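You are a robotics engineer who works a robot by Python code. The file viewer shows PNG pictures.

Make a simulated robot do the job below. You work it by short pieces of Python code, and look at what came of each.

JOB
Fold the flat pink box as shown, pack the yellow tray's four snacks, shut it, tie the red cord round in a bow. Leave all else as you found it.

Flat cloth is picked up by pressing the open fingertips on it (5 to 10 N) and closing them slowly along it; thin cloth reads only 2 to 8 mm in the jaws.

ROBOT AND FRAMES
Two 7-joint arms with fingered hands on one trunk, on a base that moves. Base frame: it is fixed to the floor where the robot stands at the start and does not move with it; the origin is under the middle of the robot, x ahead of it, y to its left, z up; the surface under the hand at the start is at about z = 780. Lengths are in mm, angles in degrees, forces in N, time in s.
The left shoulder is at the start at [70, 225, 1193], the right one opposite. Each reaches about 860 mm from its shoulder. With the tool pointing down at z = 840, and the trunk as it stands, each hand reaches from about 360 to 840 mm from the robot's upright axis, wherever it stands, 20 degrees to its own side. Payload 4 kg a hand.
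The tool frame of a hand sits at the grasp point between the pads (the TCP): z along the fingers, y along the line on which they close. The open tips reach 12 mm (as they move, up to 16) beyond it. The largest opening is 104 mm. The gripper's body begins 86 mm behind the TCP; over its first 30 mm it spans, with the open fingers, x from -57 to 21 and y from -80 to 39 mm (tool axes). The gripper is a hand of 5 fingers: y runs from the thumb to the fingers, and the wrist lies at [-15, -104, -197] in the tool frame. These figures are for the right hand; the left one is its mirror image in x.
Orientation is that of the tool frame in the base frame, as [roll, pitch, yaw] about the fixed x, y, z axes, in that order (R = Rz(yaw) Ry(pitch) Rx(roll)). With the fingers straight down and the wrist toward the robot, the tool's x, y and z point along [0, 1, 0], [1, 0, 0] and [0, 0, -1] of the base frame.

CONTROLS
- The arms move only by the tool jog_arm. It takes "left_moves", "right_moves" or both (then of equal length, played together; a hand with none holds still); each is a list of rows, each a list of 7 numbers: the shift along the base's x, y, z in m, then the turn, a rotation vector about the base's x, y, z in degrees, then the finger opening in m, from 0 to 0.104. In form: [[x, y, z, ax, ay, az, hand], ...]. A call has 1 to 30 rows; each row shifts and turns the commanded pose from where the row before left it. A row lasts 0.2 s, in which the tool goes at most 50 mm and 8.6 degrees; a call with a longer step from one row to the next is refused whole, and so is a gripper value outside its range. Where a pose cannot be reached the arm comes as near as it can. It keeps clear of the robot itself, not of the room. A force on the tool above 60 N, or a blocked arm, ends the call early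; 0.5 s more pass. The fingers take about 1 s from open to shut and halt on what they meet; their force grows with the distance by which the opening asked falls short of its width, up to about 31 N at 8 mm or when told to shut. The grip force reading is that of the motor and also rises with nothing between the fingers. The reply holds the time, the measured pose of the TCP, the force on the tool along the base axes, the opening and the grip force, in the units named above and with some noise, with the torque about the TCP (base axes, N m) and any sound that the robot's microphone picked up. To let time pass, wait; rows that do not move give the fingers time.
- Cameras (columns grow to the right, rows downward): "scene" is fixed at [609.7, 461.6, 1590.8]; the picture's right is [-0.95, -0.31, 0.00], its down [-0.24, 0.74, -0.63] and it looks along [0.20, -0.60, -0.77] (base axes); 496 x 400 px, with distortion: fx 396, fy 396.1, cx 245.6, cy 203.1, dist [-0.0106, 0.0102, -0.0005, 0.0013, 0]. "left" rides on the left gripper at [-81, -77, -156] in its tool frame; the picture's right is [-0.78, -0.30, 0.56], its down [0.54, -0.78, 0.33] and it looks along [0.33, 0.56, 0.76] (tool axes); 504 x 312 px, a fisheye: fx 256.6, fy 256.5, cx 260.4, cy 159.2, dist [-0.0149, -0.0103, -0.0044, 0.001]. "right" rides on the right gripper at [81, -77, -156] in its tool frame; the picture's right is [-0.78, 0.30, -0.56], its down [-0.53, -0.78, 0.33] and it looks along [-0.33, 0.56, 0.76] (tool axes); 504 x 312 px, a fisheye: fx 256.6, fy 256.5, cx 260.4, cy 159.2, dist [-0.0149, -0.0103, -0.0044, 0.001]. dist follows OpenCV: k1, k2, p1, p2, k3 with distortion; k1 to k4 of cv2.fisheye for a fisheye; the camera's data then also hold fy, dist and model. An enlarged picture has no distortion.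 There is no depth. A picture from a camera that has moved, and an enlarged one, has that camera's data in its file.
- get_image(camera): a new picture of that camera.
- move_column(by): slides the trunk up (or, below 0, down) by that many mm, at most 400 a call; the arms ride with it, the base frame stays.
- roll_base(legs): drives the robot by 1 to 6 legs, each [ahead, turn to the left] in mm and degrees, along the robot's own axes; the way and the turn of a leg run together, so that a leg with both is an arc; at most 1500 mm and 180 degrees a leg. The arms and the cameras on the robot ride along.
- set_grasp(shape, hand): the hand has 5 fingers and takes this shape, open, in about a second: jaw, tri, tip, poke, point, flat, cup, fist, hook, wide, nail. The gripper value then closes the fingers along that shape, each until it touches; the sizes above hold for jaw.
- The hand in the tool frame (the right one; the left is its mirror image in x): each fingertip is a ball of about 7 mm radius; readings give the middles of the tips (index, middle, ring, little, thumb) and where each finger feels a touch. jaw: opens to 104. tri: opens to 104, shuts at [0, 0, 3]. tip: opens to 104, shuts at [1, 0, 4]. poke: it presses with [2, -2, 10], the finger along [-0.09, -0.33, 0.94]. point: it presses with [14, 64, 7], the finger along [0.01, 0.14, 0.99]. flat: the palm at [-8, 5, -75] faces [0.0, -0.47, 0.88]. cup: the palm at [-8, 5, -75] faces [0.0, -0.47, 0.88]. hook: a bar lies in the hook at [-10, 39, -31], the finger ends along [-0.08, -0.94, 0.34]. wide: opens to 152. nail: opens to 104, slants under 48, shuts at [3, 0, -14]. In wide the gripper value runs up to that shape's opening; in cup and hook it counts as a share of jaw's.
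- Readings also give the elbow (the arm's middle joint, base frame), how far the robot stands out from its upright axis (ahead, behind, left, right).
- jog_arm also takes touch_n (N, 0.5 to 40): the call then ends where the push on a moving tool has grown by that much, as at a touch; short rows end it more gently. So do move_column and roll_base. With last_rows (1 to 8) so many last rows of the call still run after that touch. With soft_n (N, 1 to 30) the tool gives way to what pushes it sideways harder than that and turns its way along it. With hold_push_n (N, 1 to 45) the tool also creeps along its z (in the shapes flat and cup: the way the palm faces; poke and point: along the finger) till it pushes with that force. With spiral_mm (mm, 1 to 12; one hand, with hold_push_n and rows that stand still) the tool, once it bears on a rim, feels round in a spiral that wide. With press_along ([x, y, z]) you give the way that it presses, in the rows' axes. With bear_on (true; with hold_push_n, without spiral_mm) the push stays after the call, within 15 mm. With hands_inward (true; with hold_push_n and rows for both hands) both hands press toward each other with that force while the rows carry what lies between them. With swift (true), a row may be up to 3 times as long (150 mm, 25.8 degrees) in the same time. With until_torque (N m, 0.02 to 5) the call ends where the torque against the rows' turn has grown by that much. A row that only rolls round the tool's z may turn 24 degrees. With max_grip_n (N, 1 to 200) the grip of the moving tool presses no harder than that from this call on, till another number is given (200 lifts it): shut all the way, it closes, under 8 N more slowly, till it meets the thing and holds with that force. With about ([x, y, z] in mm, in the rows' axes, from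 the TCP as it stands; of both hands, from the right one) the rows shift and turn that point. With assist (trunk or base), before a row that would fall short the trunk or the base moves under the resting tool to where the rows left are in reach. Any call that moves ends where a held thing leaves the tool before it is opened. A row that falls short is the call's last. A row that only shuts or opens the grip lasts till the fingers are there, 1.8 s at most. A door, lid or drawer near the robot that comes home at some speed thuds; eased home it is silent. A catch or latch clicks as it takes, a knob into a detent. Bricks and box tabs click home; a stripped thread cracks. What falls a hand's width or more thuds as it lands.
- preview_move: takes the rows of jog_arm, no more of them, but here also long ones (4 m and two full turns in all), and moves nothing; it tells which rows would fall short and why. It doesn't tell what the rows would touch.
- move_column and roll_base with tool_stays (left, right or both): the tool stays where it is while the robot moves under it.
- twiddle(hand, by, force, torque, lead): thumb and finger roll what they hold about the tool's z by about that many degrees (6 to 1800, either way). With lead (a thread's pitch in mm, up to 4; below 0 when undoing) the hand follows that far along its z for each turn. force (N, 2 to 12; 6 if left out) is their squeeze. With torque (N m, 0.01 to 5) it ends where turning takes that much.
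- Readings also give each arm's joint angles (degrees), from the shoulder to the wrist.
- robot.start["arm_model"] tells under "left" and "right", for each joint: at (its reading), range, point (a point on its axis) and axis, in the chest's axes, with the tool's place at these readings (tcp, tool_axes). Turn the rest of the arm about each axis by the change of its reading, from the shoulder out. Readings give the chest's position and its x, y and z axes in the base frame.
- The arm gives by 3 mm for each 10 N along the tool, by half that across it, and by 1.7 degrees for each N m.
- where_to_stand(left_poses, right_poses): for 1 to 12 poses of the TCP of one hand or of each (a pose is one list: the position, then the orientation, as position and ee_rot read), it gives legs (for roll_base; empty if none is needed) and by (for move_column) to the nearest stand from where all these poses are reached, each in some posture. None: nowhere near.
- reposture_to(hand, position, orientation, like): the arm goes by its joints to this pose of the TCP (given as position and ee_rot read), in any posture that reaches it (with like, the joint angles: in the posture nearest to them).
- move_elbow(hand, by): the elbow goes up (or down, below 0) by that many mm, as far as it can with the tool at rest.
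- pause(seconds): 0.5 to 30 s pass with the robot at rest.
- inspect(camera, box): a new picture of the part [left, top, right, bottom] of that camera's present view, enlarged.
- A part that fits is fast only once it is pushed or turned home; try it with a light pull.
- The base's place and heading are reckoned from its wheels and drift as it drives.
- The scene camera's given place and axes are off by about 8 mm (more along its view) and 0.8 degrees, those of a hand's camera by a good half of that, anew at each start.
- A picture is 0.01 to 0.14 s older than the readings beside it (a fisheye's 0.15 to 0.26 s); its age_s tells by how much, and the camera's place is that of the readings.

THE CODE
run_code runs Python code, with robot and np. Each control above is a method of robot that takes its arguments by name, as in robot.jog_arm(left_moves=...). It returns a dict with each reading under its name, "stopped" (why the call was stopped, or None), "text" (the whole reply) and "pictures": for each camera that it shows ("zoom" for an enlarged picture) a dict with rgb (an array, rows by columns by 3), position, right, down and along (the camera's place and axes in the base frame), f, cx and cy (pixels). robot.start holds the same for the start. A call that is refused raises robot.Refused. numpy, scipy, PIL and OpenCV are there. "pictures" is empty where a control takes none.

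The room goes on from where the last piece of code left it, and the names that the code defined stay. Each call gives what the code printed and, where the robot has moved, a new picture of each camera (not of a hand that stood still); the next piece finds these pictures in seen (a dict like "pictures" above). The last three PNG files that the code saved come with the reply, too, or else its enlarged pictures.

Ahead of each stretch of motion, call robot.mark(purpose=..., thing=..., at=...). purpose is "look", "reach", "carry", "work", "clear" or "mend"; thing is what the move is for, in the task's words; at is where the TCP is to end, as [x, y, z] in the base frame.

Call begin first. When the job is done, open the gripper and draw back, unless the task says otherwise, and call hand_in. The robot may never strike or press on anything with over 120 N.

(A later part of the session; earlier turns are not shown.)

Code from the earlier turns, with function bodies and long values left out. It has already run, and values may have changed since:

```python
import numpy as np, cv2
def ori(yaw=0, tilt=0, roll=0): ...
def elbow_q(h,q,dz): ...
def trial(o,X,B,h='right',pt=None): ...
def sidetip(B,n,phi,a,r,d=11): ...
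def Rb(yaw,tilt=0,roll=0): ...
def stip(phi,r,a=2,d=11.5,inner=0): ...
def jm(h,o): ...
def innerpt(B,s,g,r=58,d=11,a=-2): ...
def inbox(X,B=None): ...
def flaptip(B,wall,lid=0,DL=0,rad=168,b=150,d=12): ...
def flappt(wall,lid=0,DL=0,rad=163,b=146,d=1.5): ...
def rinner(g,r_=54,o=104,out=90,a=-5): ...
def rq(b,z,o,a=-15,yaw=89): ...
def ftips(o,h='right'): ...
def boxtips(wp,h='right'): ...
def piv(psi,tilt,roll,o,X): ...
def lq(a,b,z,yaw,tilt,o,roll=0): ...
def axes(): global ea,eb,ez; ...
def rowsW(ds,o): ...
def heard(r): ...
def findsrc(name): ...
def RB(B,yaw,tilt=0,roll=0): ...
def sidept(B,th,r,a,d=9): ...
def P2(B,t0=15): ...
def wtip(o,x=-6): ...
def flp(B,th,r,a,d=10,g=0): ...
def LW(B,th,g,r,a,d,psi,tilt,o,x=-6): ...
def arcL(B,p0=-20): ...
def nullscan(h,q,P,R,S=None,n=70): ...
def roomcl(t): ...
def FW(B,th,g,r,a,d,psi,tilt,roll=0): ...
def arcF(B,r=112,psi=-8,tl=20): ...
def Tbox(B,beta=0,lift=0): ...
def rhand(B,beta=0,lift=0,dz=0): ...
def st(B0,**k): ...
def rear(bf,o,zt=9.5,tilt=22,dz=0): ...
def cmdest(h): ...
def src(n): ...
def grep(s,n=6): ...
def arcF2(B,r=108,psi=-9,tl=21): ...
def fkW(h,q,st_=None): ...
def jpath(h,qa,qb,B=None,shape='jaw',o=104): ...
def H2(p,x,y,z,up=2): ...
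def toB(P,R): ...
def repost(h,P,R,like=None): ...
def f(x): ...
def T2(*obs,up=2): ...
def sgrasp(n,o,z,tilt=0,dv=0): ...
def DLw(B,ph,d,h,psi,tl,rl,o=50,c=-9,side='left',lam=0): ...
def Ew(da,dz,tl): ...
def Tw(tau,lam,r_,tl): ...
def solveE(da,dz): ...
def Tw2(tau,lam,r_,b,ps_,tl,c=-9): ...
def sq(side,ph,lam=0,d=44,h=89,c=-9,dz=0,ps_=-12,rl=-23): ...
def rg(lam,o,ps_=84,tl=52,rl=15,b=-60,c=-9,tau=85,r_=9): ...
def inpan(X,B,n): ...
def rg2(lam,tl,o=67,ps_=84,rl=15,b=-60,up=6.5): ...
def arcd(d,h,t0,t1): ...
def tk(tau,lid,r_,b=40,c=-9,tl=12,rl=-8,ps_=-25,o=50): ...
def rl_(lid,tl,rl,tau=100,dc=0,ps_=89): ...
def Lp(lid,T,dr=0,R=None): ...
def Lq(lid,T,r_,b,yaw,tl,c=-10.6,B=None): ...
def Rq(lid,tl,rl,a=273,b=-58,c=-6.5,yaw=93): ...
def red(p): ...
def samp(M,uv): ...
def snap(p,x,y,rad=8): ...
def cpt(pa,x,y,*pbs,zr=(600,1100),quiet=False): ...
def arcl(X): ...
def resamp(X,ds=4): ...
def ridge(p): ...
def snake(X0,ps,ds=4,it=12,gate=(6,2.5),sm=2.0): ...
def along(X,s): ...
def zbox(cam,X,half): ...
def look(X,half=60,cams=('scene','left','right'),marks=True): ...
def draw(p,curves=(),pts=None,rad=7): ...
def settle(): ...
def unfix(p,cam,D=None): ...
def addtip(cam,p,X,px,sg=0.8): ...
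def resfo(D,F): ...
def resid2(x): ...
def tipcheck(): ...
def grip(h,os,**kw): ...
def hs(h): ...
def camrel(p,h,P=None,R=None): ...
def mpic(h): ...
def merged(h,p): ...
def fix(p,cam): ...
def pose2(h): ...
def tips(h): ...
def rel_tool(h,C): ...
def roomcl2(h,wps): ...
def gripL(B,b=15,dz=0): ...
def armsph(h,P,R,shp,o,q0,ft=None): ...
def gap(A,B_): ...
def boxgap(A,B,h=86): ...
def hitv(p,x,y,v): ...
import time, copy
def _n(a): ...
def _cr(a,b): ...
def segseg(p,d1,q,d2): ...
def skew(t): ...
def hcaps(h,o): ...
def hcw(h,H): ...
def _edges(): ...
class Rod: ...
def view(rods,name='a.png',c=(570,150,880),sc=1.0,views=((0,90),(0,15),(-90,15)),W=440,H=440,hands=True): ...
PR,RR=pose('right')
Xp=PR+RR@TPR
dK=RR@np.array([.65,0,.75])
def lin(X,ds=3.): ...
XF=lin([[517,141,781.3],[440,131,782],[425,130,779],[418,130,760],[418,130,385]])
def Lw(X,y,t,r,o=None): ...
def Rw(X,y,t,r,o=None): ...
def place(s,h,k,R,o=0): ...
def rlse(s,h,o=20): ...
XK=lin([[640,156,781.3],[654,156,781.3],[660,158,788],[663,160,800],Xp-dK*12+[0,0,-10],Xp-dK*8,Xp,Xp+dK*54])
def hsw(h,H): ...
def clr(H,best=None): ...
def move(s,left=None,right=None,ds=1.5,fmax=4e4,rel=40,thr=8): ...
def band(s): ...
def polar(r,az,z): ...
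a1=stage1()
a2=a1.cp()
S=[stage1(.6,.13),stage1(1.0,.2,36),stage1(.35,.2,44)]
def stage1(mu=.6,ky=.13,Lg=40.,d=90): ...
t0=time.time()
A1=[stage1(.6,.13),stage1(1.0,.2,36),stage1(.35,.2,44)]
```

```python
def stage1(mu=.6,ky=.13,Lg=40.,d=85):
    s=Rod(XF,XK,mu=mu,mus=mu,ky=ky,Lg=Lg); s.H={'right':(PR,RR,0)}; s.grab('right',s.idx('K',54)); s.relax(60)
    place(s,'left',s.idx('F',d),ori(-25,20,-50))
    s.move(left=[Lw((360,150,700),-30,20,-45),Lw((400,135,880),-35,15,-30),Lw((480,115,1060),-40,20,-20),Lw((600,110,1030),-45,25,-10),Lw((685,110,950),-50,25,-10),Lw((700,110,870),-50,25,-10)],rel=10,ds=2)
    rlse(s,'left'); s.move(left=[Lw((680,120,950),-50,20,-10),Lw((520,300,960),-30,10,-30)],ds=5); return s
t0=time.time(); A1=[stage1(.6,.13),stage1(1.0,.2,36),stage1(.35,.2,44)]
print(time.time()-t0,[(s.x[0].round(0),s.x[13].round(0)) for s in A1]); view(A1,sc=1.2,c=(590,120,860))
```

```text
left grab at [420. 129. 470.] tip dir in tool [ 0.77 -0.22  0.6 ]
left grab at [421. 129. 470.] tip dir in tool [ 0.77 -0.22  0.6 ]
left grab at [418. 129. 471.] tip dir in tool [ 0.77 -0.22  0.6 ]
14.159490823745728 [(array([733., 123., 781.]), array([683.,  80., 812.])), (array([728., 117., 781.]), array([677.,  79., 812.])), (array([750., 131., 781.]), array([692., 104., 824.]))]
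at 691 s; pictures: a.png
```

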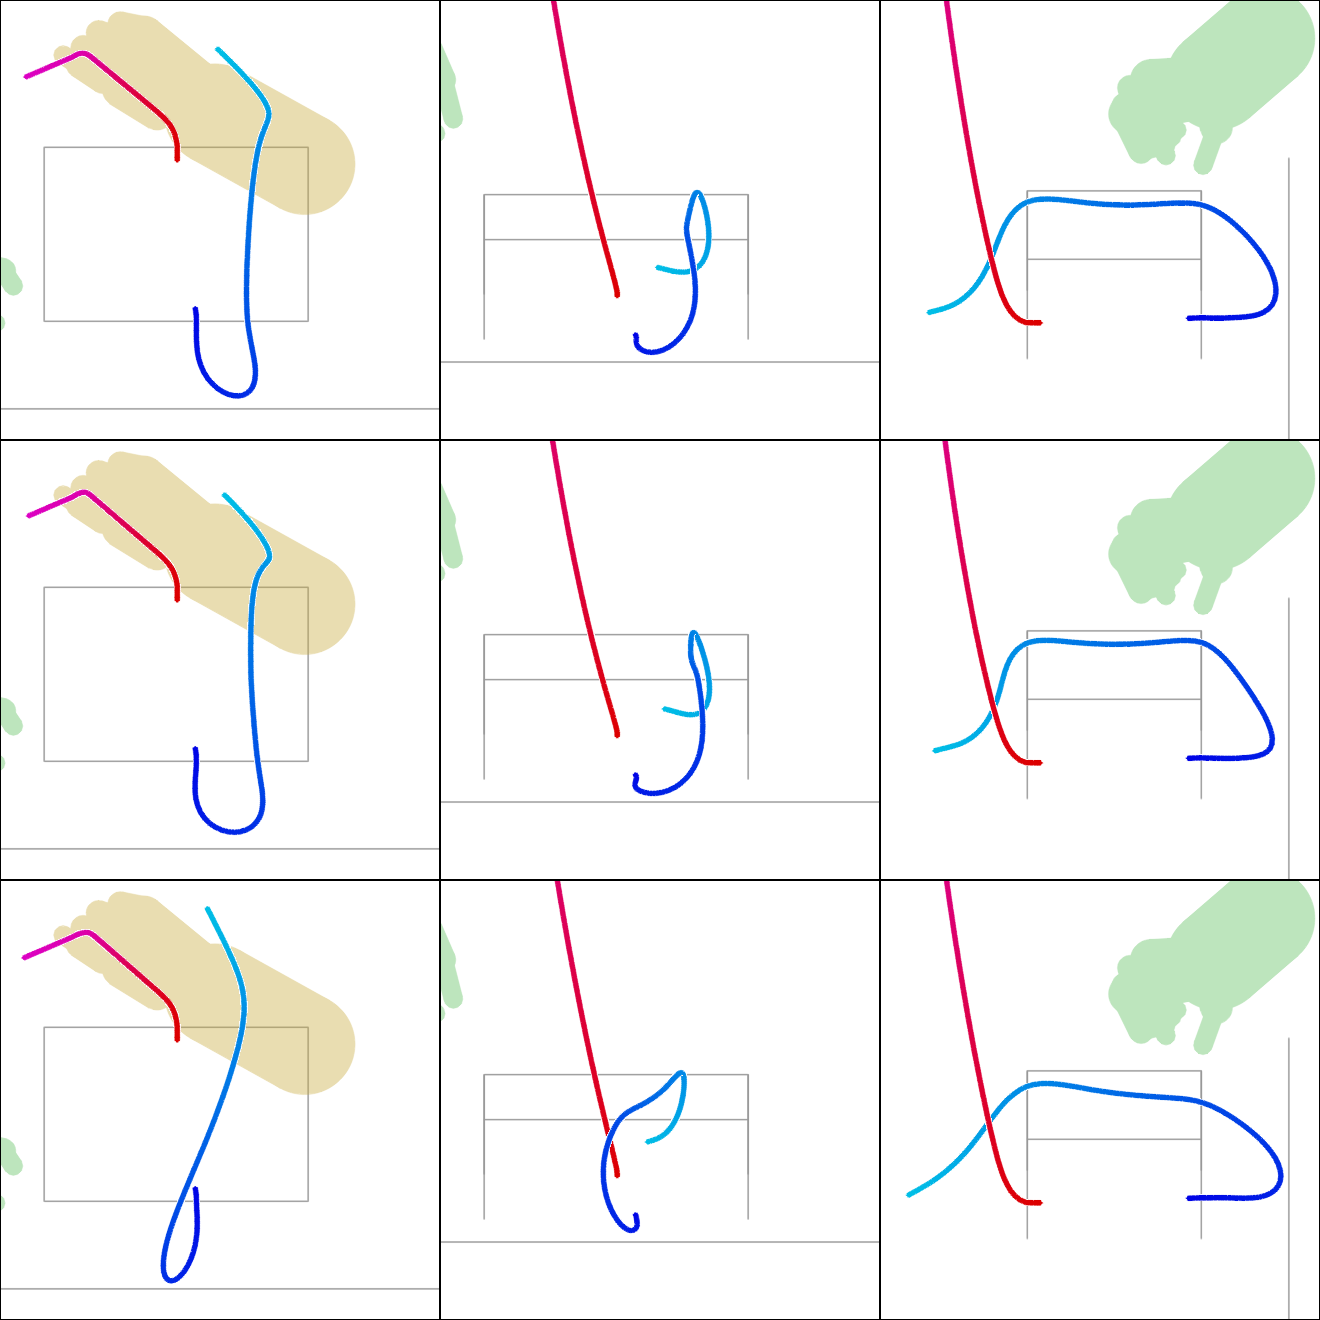

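```python
def nearF(s,f,lo=0,hi=None,st_='F'):
    ks=np.arange(lo,hi or s.nF-3) if st_=='F' else np.arange(s.nF+3,s.n-1); m=(s.x[ks]+s.x[ks+1])/2; return int(ks[np.argmin([f(x) for x in m])])
def polar(r,az,z,c=(560,150)): return np.array([c[0]+r*np.cos(np.radians(az)),c[1]+r*np.sin(np.radians(az)),z])
def stage2(s):
    s=s.cp(); ua=s.x[nearF(s,lambda x:abs(x[0]-475)+abs(x[2]-845))][1]
    s.move(right=[Rw((620,170,1080),40,30,15),Rw((520,ua-30,950),20,20,35),Rw((464,ua-65,830),15,25,42)],ds=2,rel=10)
    s.move(right=[Rw((468,ua-10,820),15,25,42)],rel=20)
    place(s,'left',s.idx('K',27),ori(-25,20,-35)); print(clr(s.H)); rlse(s,'right',14); s.move(right=[Rw((455,ua-60,870),15,25,42),Rw((560,20,950),40,10,20),Rw((685,50,900),45,10,30)],ds=3,rel=10)
    place(s,'right',s.idx('F',80),ori(45,10,35)); print(clr(s.H))
    s.move(left=[Lw((470,190,890),-20,20,-20),Lw(polar(170,115,895),-10,10,-10),Lw(polar(240,120,900),0,10,-10),Lw(polar(315,125,905),0,10,-10)],right=[Rw((690,70,885),45,10,20),Rw(polar(170,-35,895),45,10,10),Rw(polar(200,-50,895),45,10,10),Rw(polar(270,-55,900),45,10,10)],fmax=4e4,ds=1.3,rel=5); print(band(s),s.H['left'][0].round(),s.H['right'][0].round())
    return s
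t0=time.time(); A2=[stage2(s) for s in A1]; print(time.time()-t0); view(A2,sc=.9,c=(570,160,860))
```

```text
close {'rbox': (3.5, 'middle')}
left grab at [469. 106. 814.] tip dir in tool [ 0.92 -0.26 -0.29]
{'rbox': (3.5, 'middle'), 'rtable': (30.4, 'thumb'), 'rtray': (55.7, 'little'), 'lbox': (-10.2, 'ring'), 'ltable': (24.5, 'thumb'), 'hh': (4.1, 'index/index')}
   close {'rbox': (3.5, 'middle'), 'lbox': (-10.2, 'ring'), 'hh': (6.1, 'index/index')}
   close {'rbox': (4.0, 'middle'), 'lbox': (-10.2, 'ring')}
right grab at [682.  81. 814.] tip dir in tool [-0.69  0.24  0.68]
{'rbox': (15.0, 'thumb'), 'rtable': (26.2, 'thumb'), 'rtray': (39.9, 'little'), 'lbox': (-10.2, 'ring'), 'ltable': (24.5, 'thumb')}
taut at 270 / 293 {'left': array([401., 391., 907.]), 'right': array([710., -56., 902.])}
   close {'lbox': (-10.1, 'ring')}
F 177..194 K 160..177 slack 6 N [589. 136. 878.] [401. 391. 907.] [710. -56. 902.]
   close {'rbox': (3.8, 'middle')}
left grab at [469.  98. 812.] tip dir in tool [ 0.94 -0.28 -0.19]
{'rbox': (3.8, 'middle'), 'rtable': (30.4, 'thumb'), 'rtray': (54.2, 'little'), 'lbox': (-10.3, 'ring'), 'ltable': (23.2, 'thumb'), 'hh': (4.1, 'index/index')}
   close {'rbox': (3.8, 'middle'), 'lbox': (-10.3, 'ring'), 'hh': (6.3, 'index/index')}
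   close {'rbox': (5.0, 'middle'), 'lbox': (-10.3, 'ring')}
right grab at [675.  81. 814.] tip dir in tool [-0.73  0.09  0.68]
{'rbox': (8.4, 'thumb'), 'rtable': (26.0, 'thumb'), 'rtray': (39.4, 'little'), 'lbox': (-10.3, 'ring'), 'ltable': (23.2, 'thumb')}
taut at 273 / 298 {'left': array([403., 389., 906.]), 'right': array([709., -55., 902.])}
   close {'lbox': (-10.2, 'ring')}
F 156..176 K 182..202 slack 11 N [566. 146. 883.] [403. 389. 906.] [709. -55. 902.]
taut at 77 / 239 {'right': array([ 629.,  175., 1093.])}
   close {'rbox': (-9.0, 'ring')}
left grab at [469. 178. 815.] tip dir in tool [ 0.9  -0.25 -0.35]
{'rbox': (3.5, 'middle'), 'rtable': (30.4, 'thumb'), 'rtray': (87.9, 'little'), 'lbox': (-10.2, 'ring'), 'ltable': (25.4, 'thumb'), 'hh': (4.0, 'index/index')}
   close {'rbox': (3.5, 'middle'), 'lbox': (-10.2, 'ring'), 'hh': (5.9, 'index/index')}
   close {'rbox': (4.0, 'middle'), 'lbox': (-10.2, 'ring')}
right grab at [686. 107. 831.] tip dir in tool [-0.75  0.39  0.53]
{'rbox': (19.5, 'thumb'), 'rtable': (42.7, 'thumb'), 'rtray': (67.7, 'little'), 'lbox': (-10.2, 'ring'), 'ltable': (25.4, 'thumb')}
   close {'lbox': (-9.8, 'ring')}
None [379. 409. 908.] [716. -72. 903.]
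21.536925554275513
at 691 s; pictures: a.png
```

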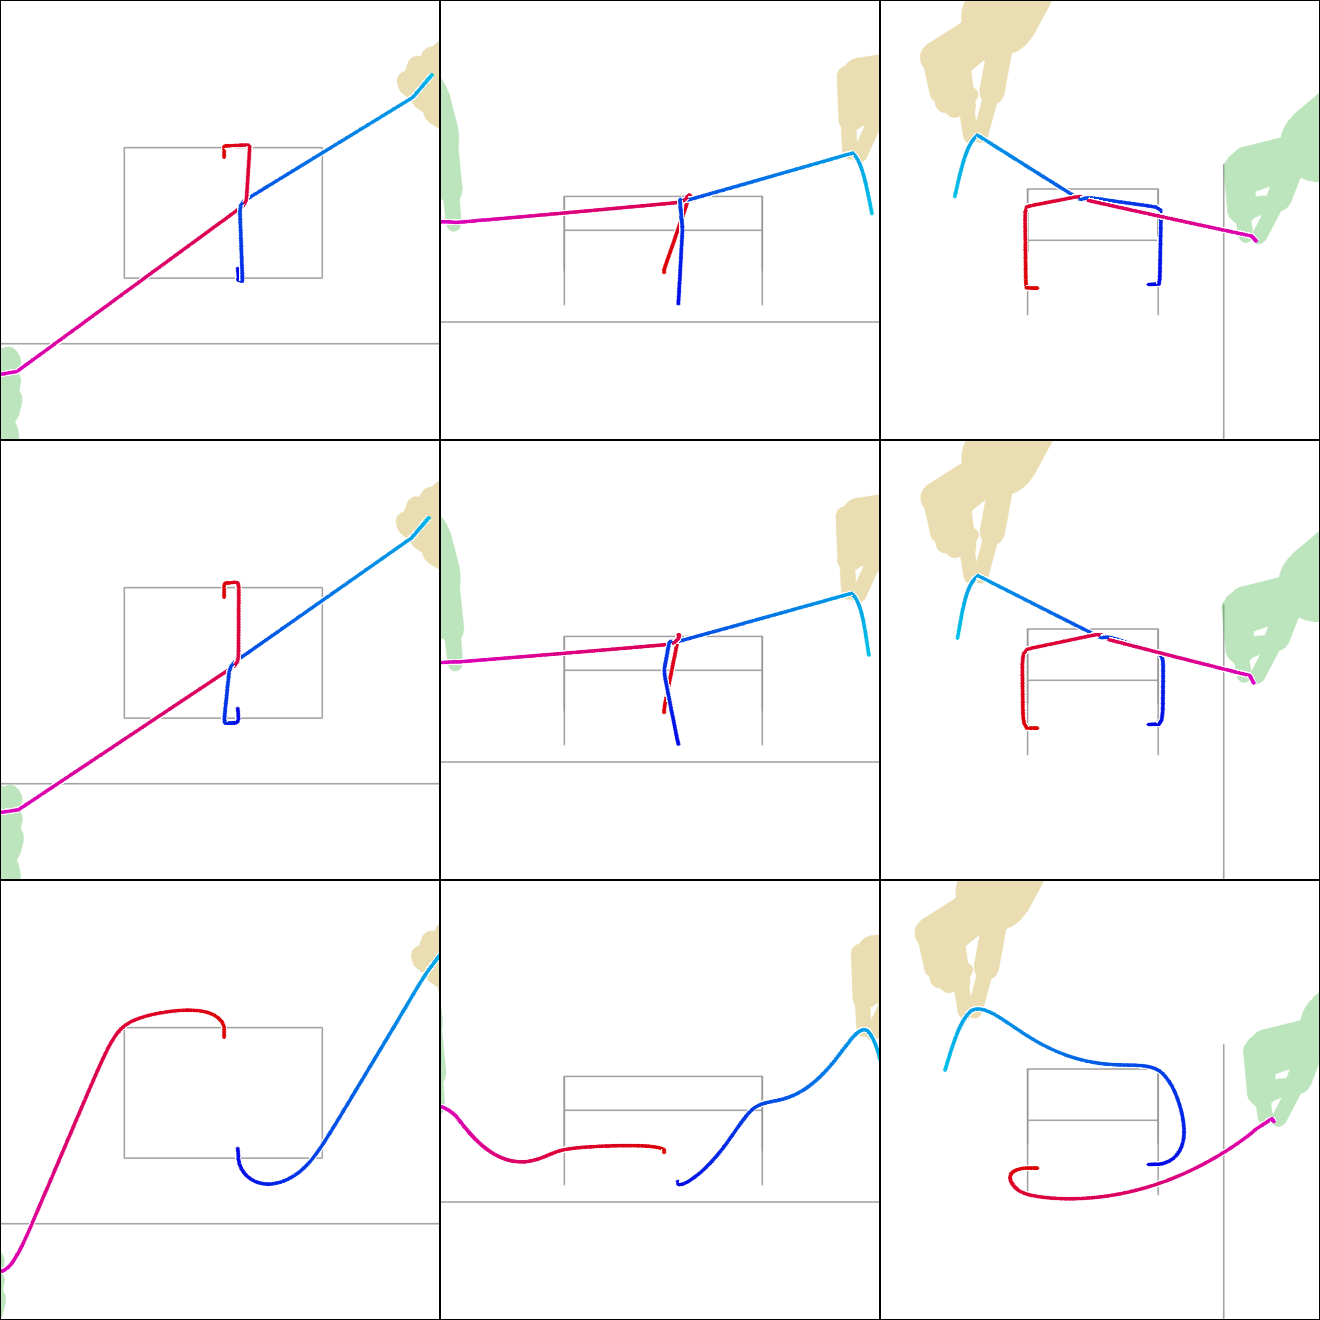

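```python
Rod.move=lambda s,left=None,right=None,ds=1.5,fmax=1e9,rel=40,thr=3: move(s,left,right,ds,fmax,rel,thr)
A2[2]=stage2(A1[2])
def stage3(s,S=None):
    s=s.cp()
    s.move(left=[Lw(polar(265,145,895),10,10,-10),Lw((420,215,890),-20,10,-10),Lw((500,205,895),-70,10,-10),Lw((600,200,882),-105,10,-25)],right=[Rw(polar(235,-50,930),45,10,10),Rw(polar(190,-50,1010),45,10,10),Rw(polar(150,-50,1040),45,10,10)],ds=2,rel=20)
    if S is not None: S.append(s.cp())
    s.move(right=[Rw((540,140,1085),35,10,10),Rw((480,220,1040),25,15,10),Rw((440,255,940),20,15,15),Rw((435,250,830),20,15,15),Rw((430,190,805),20,15,15),Rw((440,120,810),25,15,15)],ds=2,rel=10)
    if S is not None: S.append(s.cp())
    s.move(right=[Rw((465,90,860),40,10,0),Rw((490,95,905),55,10,-20),Rw((520,100,890),65,10,-25)],ds=2,rel=20)
    if S is not None: S.append(s.cp())
    rlse(s,'right'); s.move(right=[Rw((510,90,950),50,10,0)],ds=3,rel=60); print(band(s))
    if S is not None: S.append(s.cp())
    return s
t0=time.time(); S=[]; a3=stage3(A2[0],S); print(time.time()-t0); view(S,sc=1.5,c=(550,160,860),H=360,views=((0,90),(0,15),(-90,5)))
```

```text
close {'rbox': (-0.9, 'ring')}
left grab at [469. 178. 815.] tip dir in tool [ 0.9  -0.25 -0.35]
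{'rbox': (3.5, 'middle'), 'rtable': (30.4, 'thumb'), 'rtray': (87.9, 'little'), 'lbox': (-10.2, 'ring'), 'ltable': (25.5, 'thumb'), 'hh': (4.0, 'index/index')}
   close {'lbox': (-10.2, 'ring')}
   close {'lbox': (-10.2, 'ring')}
right grab at [690. 103. 825.] tip dir in tool [-0.7   0.43  0.56]
{'rbox': (22.7, 'thumb'), 'rtable': (37.1, 'thumb'), 'rtray': (60.9, 'little'), 'lbox': (-10.2, 'ring'), 'ltable': (25.5, 'thumb')}
taut at 245 / 264 {'left': array([397., 394., 907.]), 'right': array([710., -58., 902.])}
   close {'lbox': (-9.8, 'ring')}
F 130..149 K 196..215 slack -2 N [545. 160. 875.] [397. 394. 907.] [710. -58. 902.]
F 145..183 K 181..218 slack 16 N [562. 147. 867.]
7.56038498878479
at 691 s; pictures: a.png
```

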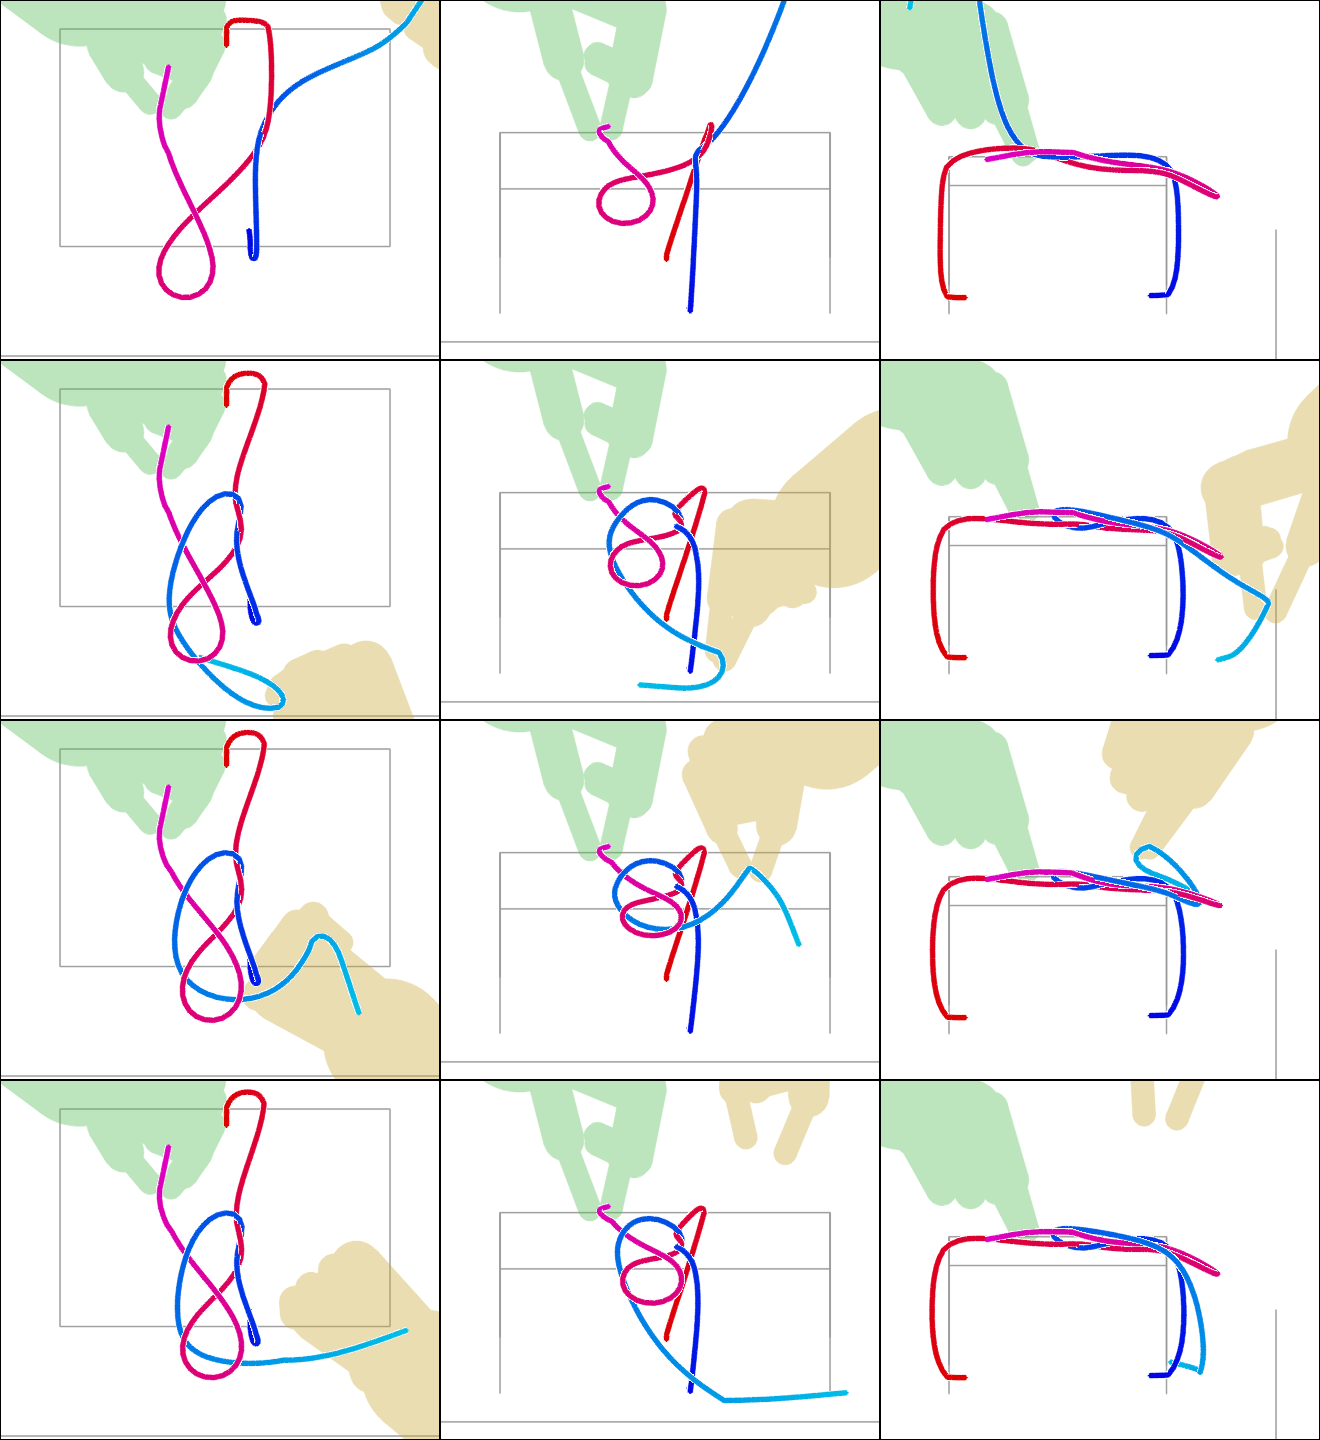

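```python
def stage3(s,S=None,vend=610,uend=235):
    s=s.cp()
    s.move(left=[Lw((400,290,1000),0,10,-10),Lw((420,150,1060),0,10,-10),Lw((415,150,920),-10,10,-10),Lw((435,235,890),-45,10,-10),Lw((520,250,890),-85,10,-10),Lw((vend,uend,882),-105,10,-25)],right=[Rw(polar(235,-50,930),45,10,10),Rw(polar(190,-50,1010),45,10,10),Rw(polar(160,-50,1030),45,10,10)],ds=2,rel=20)
    rlse(s,'left'); s.move(left=[Lw((vend,uend+30,980),-80,10,-25)],ds=4)
    if S is not None: S.append(s.cp())
    s.move(right=[Rw((540,150,1085),35,10,10),Rw((490,240,1040),25,15,10),Rw((450,285,940),20,15,15),Rw((440,275,830),20,15,15),Rw((430,200,805),20,15,15),Rw((440,130,810),20,15,15),Rw((462,100,850),20,15,25)],ds=2,rel=30)
    if S is not None: S.append(s.cp())
    print(band(s)); return s
t0=time.time(); A3=[]; S=[]
for s in A2: A3.append(stage3(s,S))
print(time.time()-t0); view(S[::2],'a.png',sc=1.5,c=(550,170,860),H=360,views=((0,90),(0,15),(-90,5))); view(S[1::2],'b.png',sc=1.5,c=(550,170,860),H=360,views=((0,90),(0,15),(-90,5)))
```

```text
F 105..163 K 201..258 slack 16 N [533. 139. 869.]
F 105..166 K 196..256 slack 14 N [534. 157. 869.]
F 119..174 K 207..261 slack 33 N [534. 152. 868.]
17.794784545898438
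at 691 s; pictures: a.png, b.png
```

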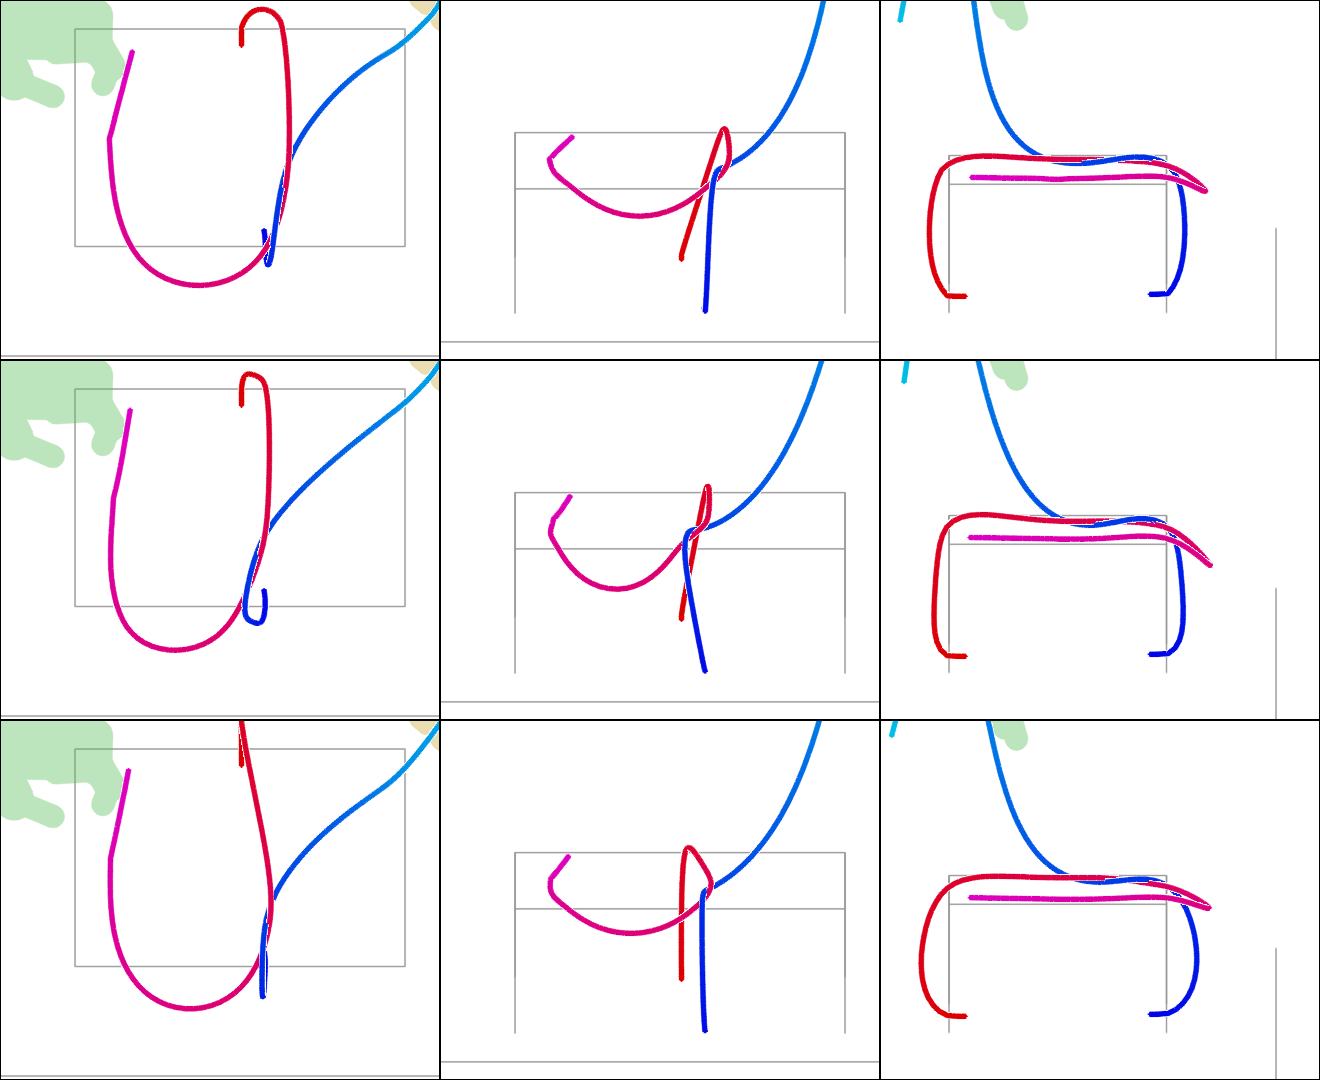

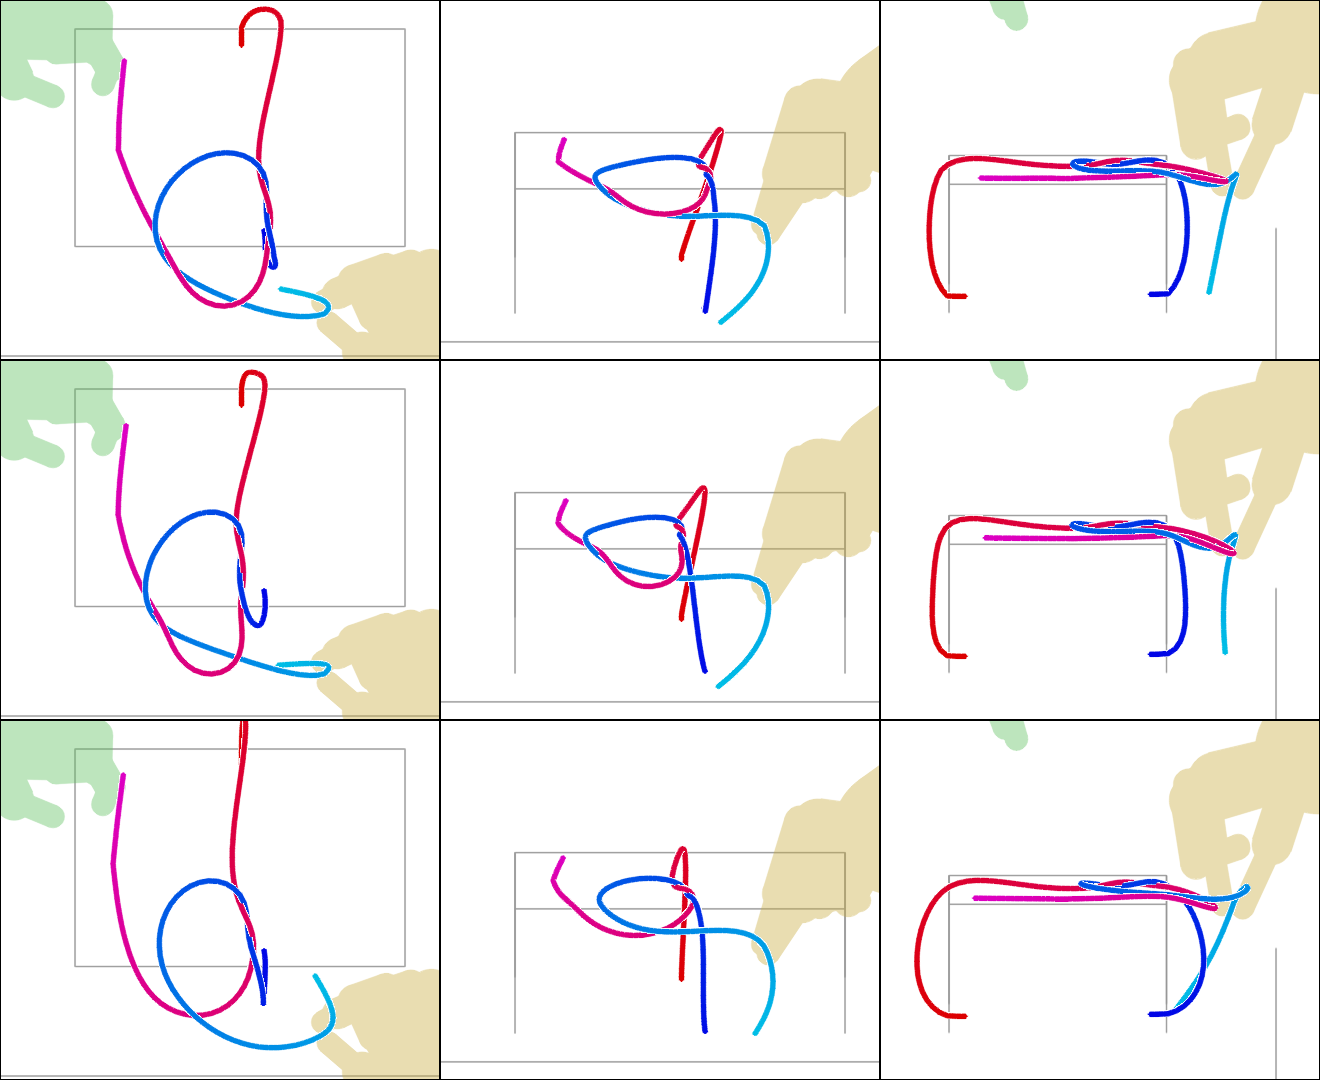

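```python
XK0,XF0=XK.copy(),XF.copy()
Xq=Xp+np.array([8,0,22.]); XK=lin([[640,156,781.3],[654,156,781.3],[660,158,788],[663,160,800],Xq-dK*12+[0,0,-10],Xq-dK*8,Xq,Xq+dK*54]); XF=lin([[517,141,781.3],[440,131,782],[425,130,779],[418,130,760],[418,130,408]]); print(arcl(XK)[-1],arcl(XF)[-1])
def stage1(mu=.6,ky=.13,Lg=40.,d=85):
    s=Rod(XF,XK,mu=mu,mus=mu,ky=ky,Lg=Lg); s.H={'right':(PR+[8,0,22],RR,0)}; s.grab('right',s.idx('K',54)); s.relax(60)
    place(s,'left',s.idx('F',d),ori(-25,20,-50))
    s.move(left=[Lw((360,150,700),-30,20,-45),Lw((400,140,880),-35,15,-30),Lw((480,125,1050),-40,20,-20),Lw((600,120,1010),-45,25,-10),Lw((670,120,940),-50,25,-10),Lw((682,120,875),-50,25,-10)],rel=10,ds=2.5)
    rlse(s,'left'); s.move(left=[Lw((670,130,950),-50,20,-10),Lw((520,300,960),-30,10,-30)],ds=5); return s
def stage2(s):
    s=s.cp(); ua=s.x[nearF(s,lambda x:abs(x[0]-475)+abs(x[2]-845))][1]
    s.move(right=[Rw((620,170,1100),40,30,15),Rw((520,ua-30,950),20,20,35),Rw((464,ua-65,830),15,25,42)],ds=2.5,rel=10)
    s.move(right=[Rw((468,ua-10,820),15,25,42)],rel=20)
    place(s,'left',s.idx('K',27),ori(-10,30,-35)); rlse(s,'right',14); s.move(right=[Rw((455,ua-60,870),15,25,42),Rw((560,20,950),40,10,20),Rw((685,50,900),45,10,30)],ds=4,rel=10)
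    place(s,'right',s.idx('F',60),ori(45,10,35))
    s.move(left=[Lw((470,190,890),-20,20,-20),Lw(polar(180,115,895),-10,10,-10),Lw(polar(260,120,900),0,10,-10),Lw(polar(345,125,905),0,10,-10)],right=[Rw((690,70,885),45,10,20),Rw(polar(170,-35,895),45,10,10),Rw(polar(195,-50,895),45,10,10),Rw(polar(265,-55,900),45,10,10)],fmax=4e4,ds=1.5,rel=5); print(band(s),s.H['left'][0].round(),s.H['right'][0].round())
    return s
t0=time.time(); A2=[stage2(stage1(*p)) for p in((.6,.13,40),(1.,.2,36),(.35,.2,44))]; print(time.time()-t0)
def stage3(s,S=None,vend=615,uend=205):
    s=s.cp()
    s.move(left=[Lw((400,300,1010),0,10,-10),Lw((410,150,1080),0,10,-10),Lw((400,145,920),-10,10,-10),Lw((425,220,890),-45,10,-10),Lw((520,232,890),-85,10,-10),Lw((vend,uend,882),-105,10,-25)],right=[Rw(polar(230,-50,930),45,10,10),Rw(polar(185,-50,1010),45,10,10),Rw(polar(155,-50,1030),45,10,10)],ds=2.5,rel=20)
    if S is not None: S.append(s.cp())
    s.move(right=[Rw((540,140,1085),35,10,10),Rw((470,230,1040),25,15,10),Rw((420,290,930),20,15,15),Rw((420,280,810),20,15,15),Rw((410,190,795),20,15,15),Rw((450,100,800),20,15,15),Rw((470,70,815),20,15,25),Rw((472,70,855),20,15,25)],ds=2,rel=30)
    if S is not None: S.append(s.cp())
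    print(band(s)); return s
A3=[]; S=[]
for s in A2: A3.append(stage3(s,S))
print(time.time()-t0); view(S[::2],'a.png',sc=1.5,c=(550,170,860),H=360,views=((0,90),(0,15),(-90,5))); view(S[1::2],'b.png',sc=1.5,c=(550,170,860),H=360,views=((0,90),(0,15),(-90,5)))
```

```text
527.7923252803727 465.15188897304967
left grab at [419. 129. 492.] tip dir in tool [ 0.77 -0.22  0.6 ]
   close {'rbox': (-0.6, 'ring')}
left grab at [467. 179. 815.] tip dir in tool [ 0.93 -0.09 -0.36]
right grab at [664. 116. 858.] tip dir in tool [-0.88  0.33  0.34]
   close {'rbox': (0.7, 'thumb')}
None [362. 434. 908.] [713. -68. 903.]
left grab at [421. 129. 492.] tip dir in tool [ 0.77 -0.22  0.6 ]
   close {'rbox': (0.7, 'middle')}
left grab at [468. 170. 814.] tip dir in tool [ 0.96 -0.06 -0.28]
right grab at [666. 115. 852.] tip dir in tool [-0.82  0.24  0.51]
   close {'rbox': (2.6, 'thumb')}
None [362. 434. 908.] [713. -68. 903.]
left grab at [418. 129. 493.] tip dir in tool [ 0.77 -0.22  0.6 ]
   close {'rbox': (-1.7, 'ring')}
left grab at [467. 192. 816.] tip dir in tool [ 0.9  -0.05 -0.43]
right grab at [660. 117. 863.] tip dir in tool [-0.89  0.44  0.1 ]
taut at 62 / 247 {'left': array([472., 211., 894.]), 'right': array([688.,  74., 886.])}
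   close {'rbox': (-3.0, 'thumb')}
F 144..291 K 353..505 slack 297 N [530. 168. 894.] [472. 211. 894.] [688.  74. 886.]
23.57728123664856
   close {'rbox': (-5.5, 'middle')}
None
   close {'rbox': (-5.5, 'middle')}
None
   close {'rbox': (-5.5, 'middle')}
None
44.044795513153076
at 691 s; pictures: a.png, b.png
```

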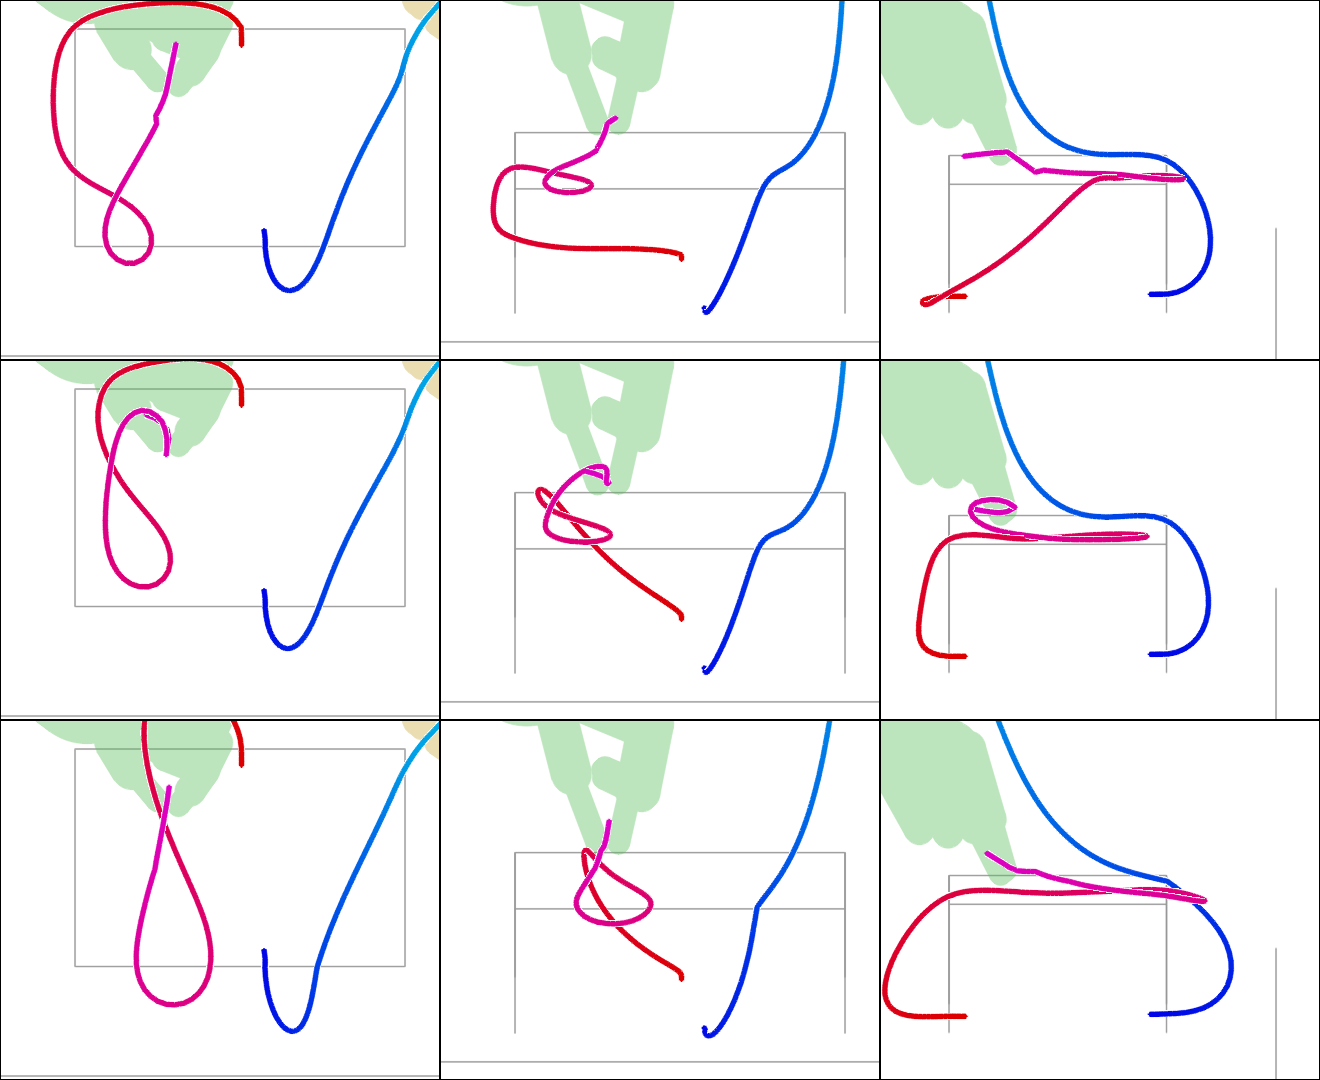

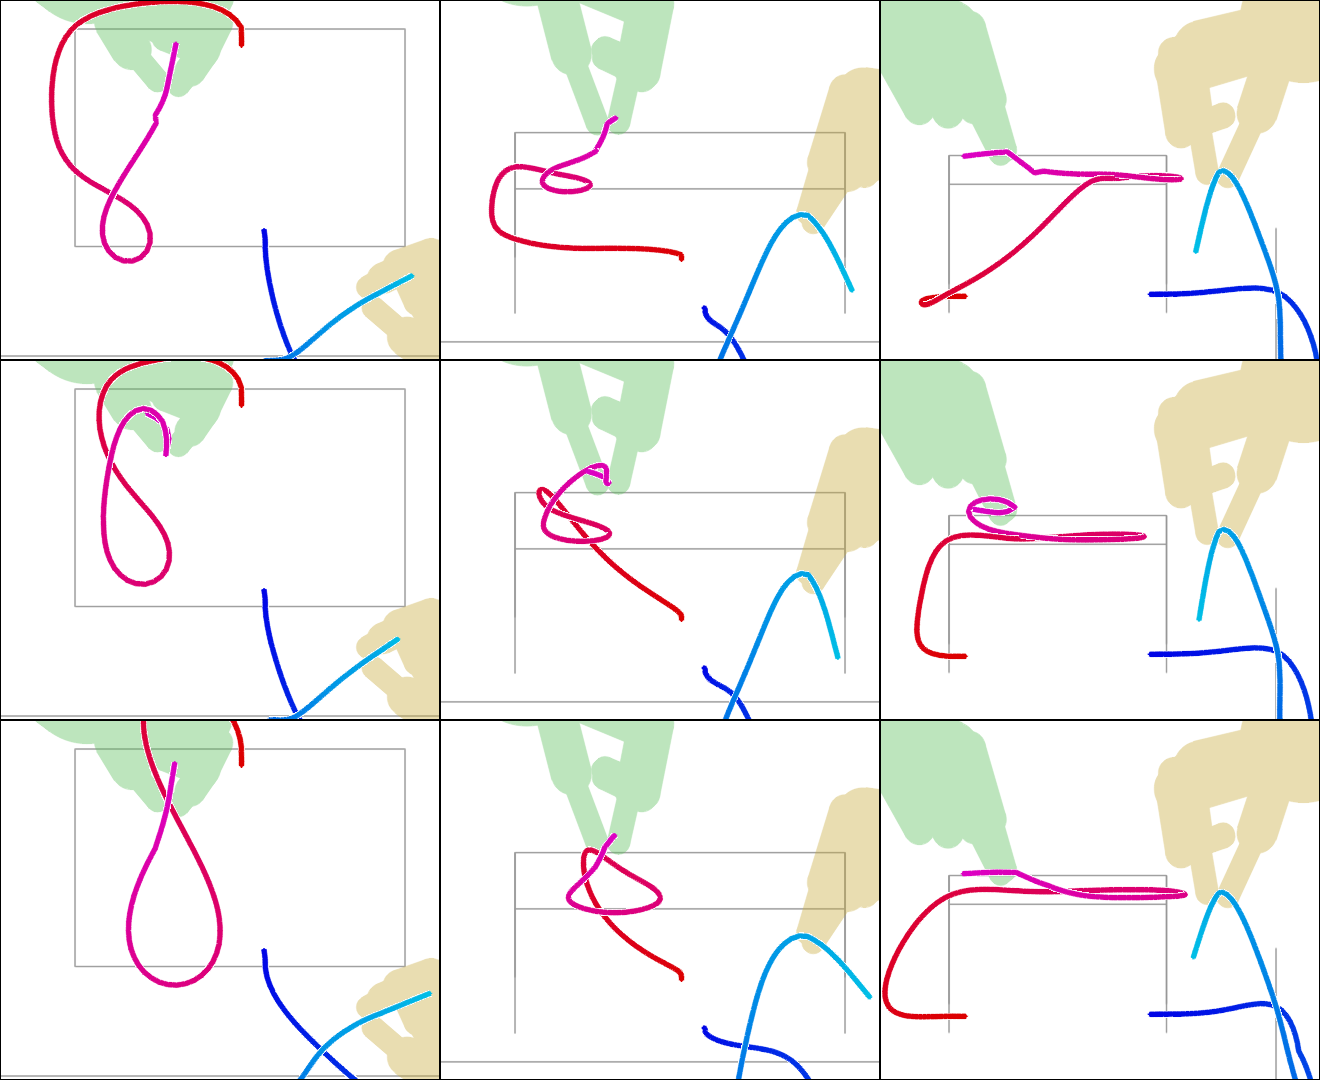

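```python
def half(mu,ky,Lg,LK=521,LF=466,vN=565,dF=75):
    th=np.linspace(0,2*np.pi,25); v=vN-24+48*th/(2*np.pi); off=np.c_[0*th,-np.cos(th),np.sin(th)]*2.2; c=np.c_[v,0*v+150,0*v+871]
    def ext(X,d,L):
        X=np.array(X,float); d=np.array(d)/np.linalg.norm(d); return lin(np.r_[X,[X[-1]+d*(L-arcl(X)[-1])]],1.5)
    F_=ext(np.r_[[[517,141,781.3],[503,141,781.3],[498,142,790],[498,146,860],[505,147,869]],c+off],[.6,-.8,.12],LF)
    K_=ext(np.r_[[[640,156,781.3],[654,156,781.3],[659,156,790],[659,153,860],[652,153,869]],(c-off)[::-1]],[-.6,.8,.12],LK)
    s=Rod(F_,K_,mu=mu,mus=mu,ky=9,Lg=Lg); place(s,'left',s.idx('K',27),ori(20,10,-10)); place(s,'right',s.idx('F',dF),ori(35,10,35)); s.relax(30); s.ky=ky
    (PL_,RL_,_),(PR_,RR_,_)=s.H['left'],s.H['right']
    s.move(left=[(PL_+np.array([-.6,.8,.1])*40,RL_,0)],right=[(PR_+np.array([.6,-.8,.1])*40,RR_,0)],fmax=4e4,ds=1,rel=3); print(band(s)); return s
t0=time.time(); A2=[half(*p) for p in((.6,.13,40),(1.,.2,36),(.35,.2,44))]
A3=[]; S=[]
for s in A2: A3.append(stage3(s,S))
print(time.time()-t0); view(S[::2],'a.png',sc=1.5,c=(550,170,860),H=360,views=((0,90),(0,15),(-90,5))); view(S[1::2],'b.png',sc=1.5,c=(550,170,860),H=360,views=((0,90),(0,15),(-90,5)))
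```

```text
left grab at [377. 371. 904.] tip dir in tool [ 0.92 -0.23 -0.33]
right grab at [708. -11. 895.] tip dir in tool [-0.74  0.15 -0.65]
taut at 20 / 41 {'left': array([364., 389., 909.]), 'right': array([722., -29., 899.])}
F 154..173 K 177..196 slack 2 N [567. 149. 879.]
left grab at [377. 371. 904.] tip dir in tool [ 0.92 -0.23 -0.33]
right grab at [708. -11. 895.] tip dir in tool [-0.74  0.15 -0.65]
taut at 17 / 41 {'left': array([366., 386., 909.]), 'right': array([720., -27., 899.])}
F 156..175 K 180..199 slack 7 N [567. 150. 883.]
left grab at [377. 371. 904.] tip dir in tool [ 0.92 -0.23 -0.33]
right grab at [708. -11. 895.] tip dir in tool [-0.74  0.15 -0.65]
taut at 21 / 41 {'left': array([364., 389., 909.]), 'right': array([722., -30., 900.])}
F 152..169 K 175..192 slack -3 N [567. 150. 877.]
   close {'rbox': (-5.5, 'middle')}
F 109..159 K 204..253 slack 16 N [532. 152. 868.]
   close {'rbox': (-5.5, 'middle')}
F 105..162 K 199..255 slack 13 N [534. 154. 868.]
   close {'rbox': (-5.5, 'middle')}
F 111..164 K 216..267 slack 31 N [526. 154. 870.]
23.381815910339355
at 691 s; pictures: a.png, b.png
```

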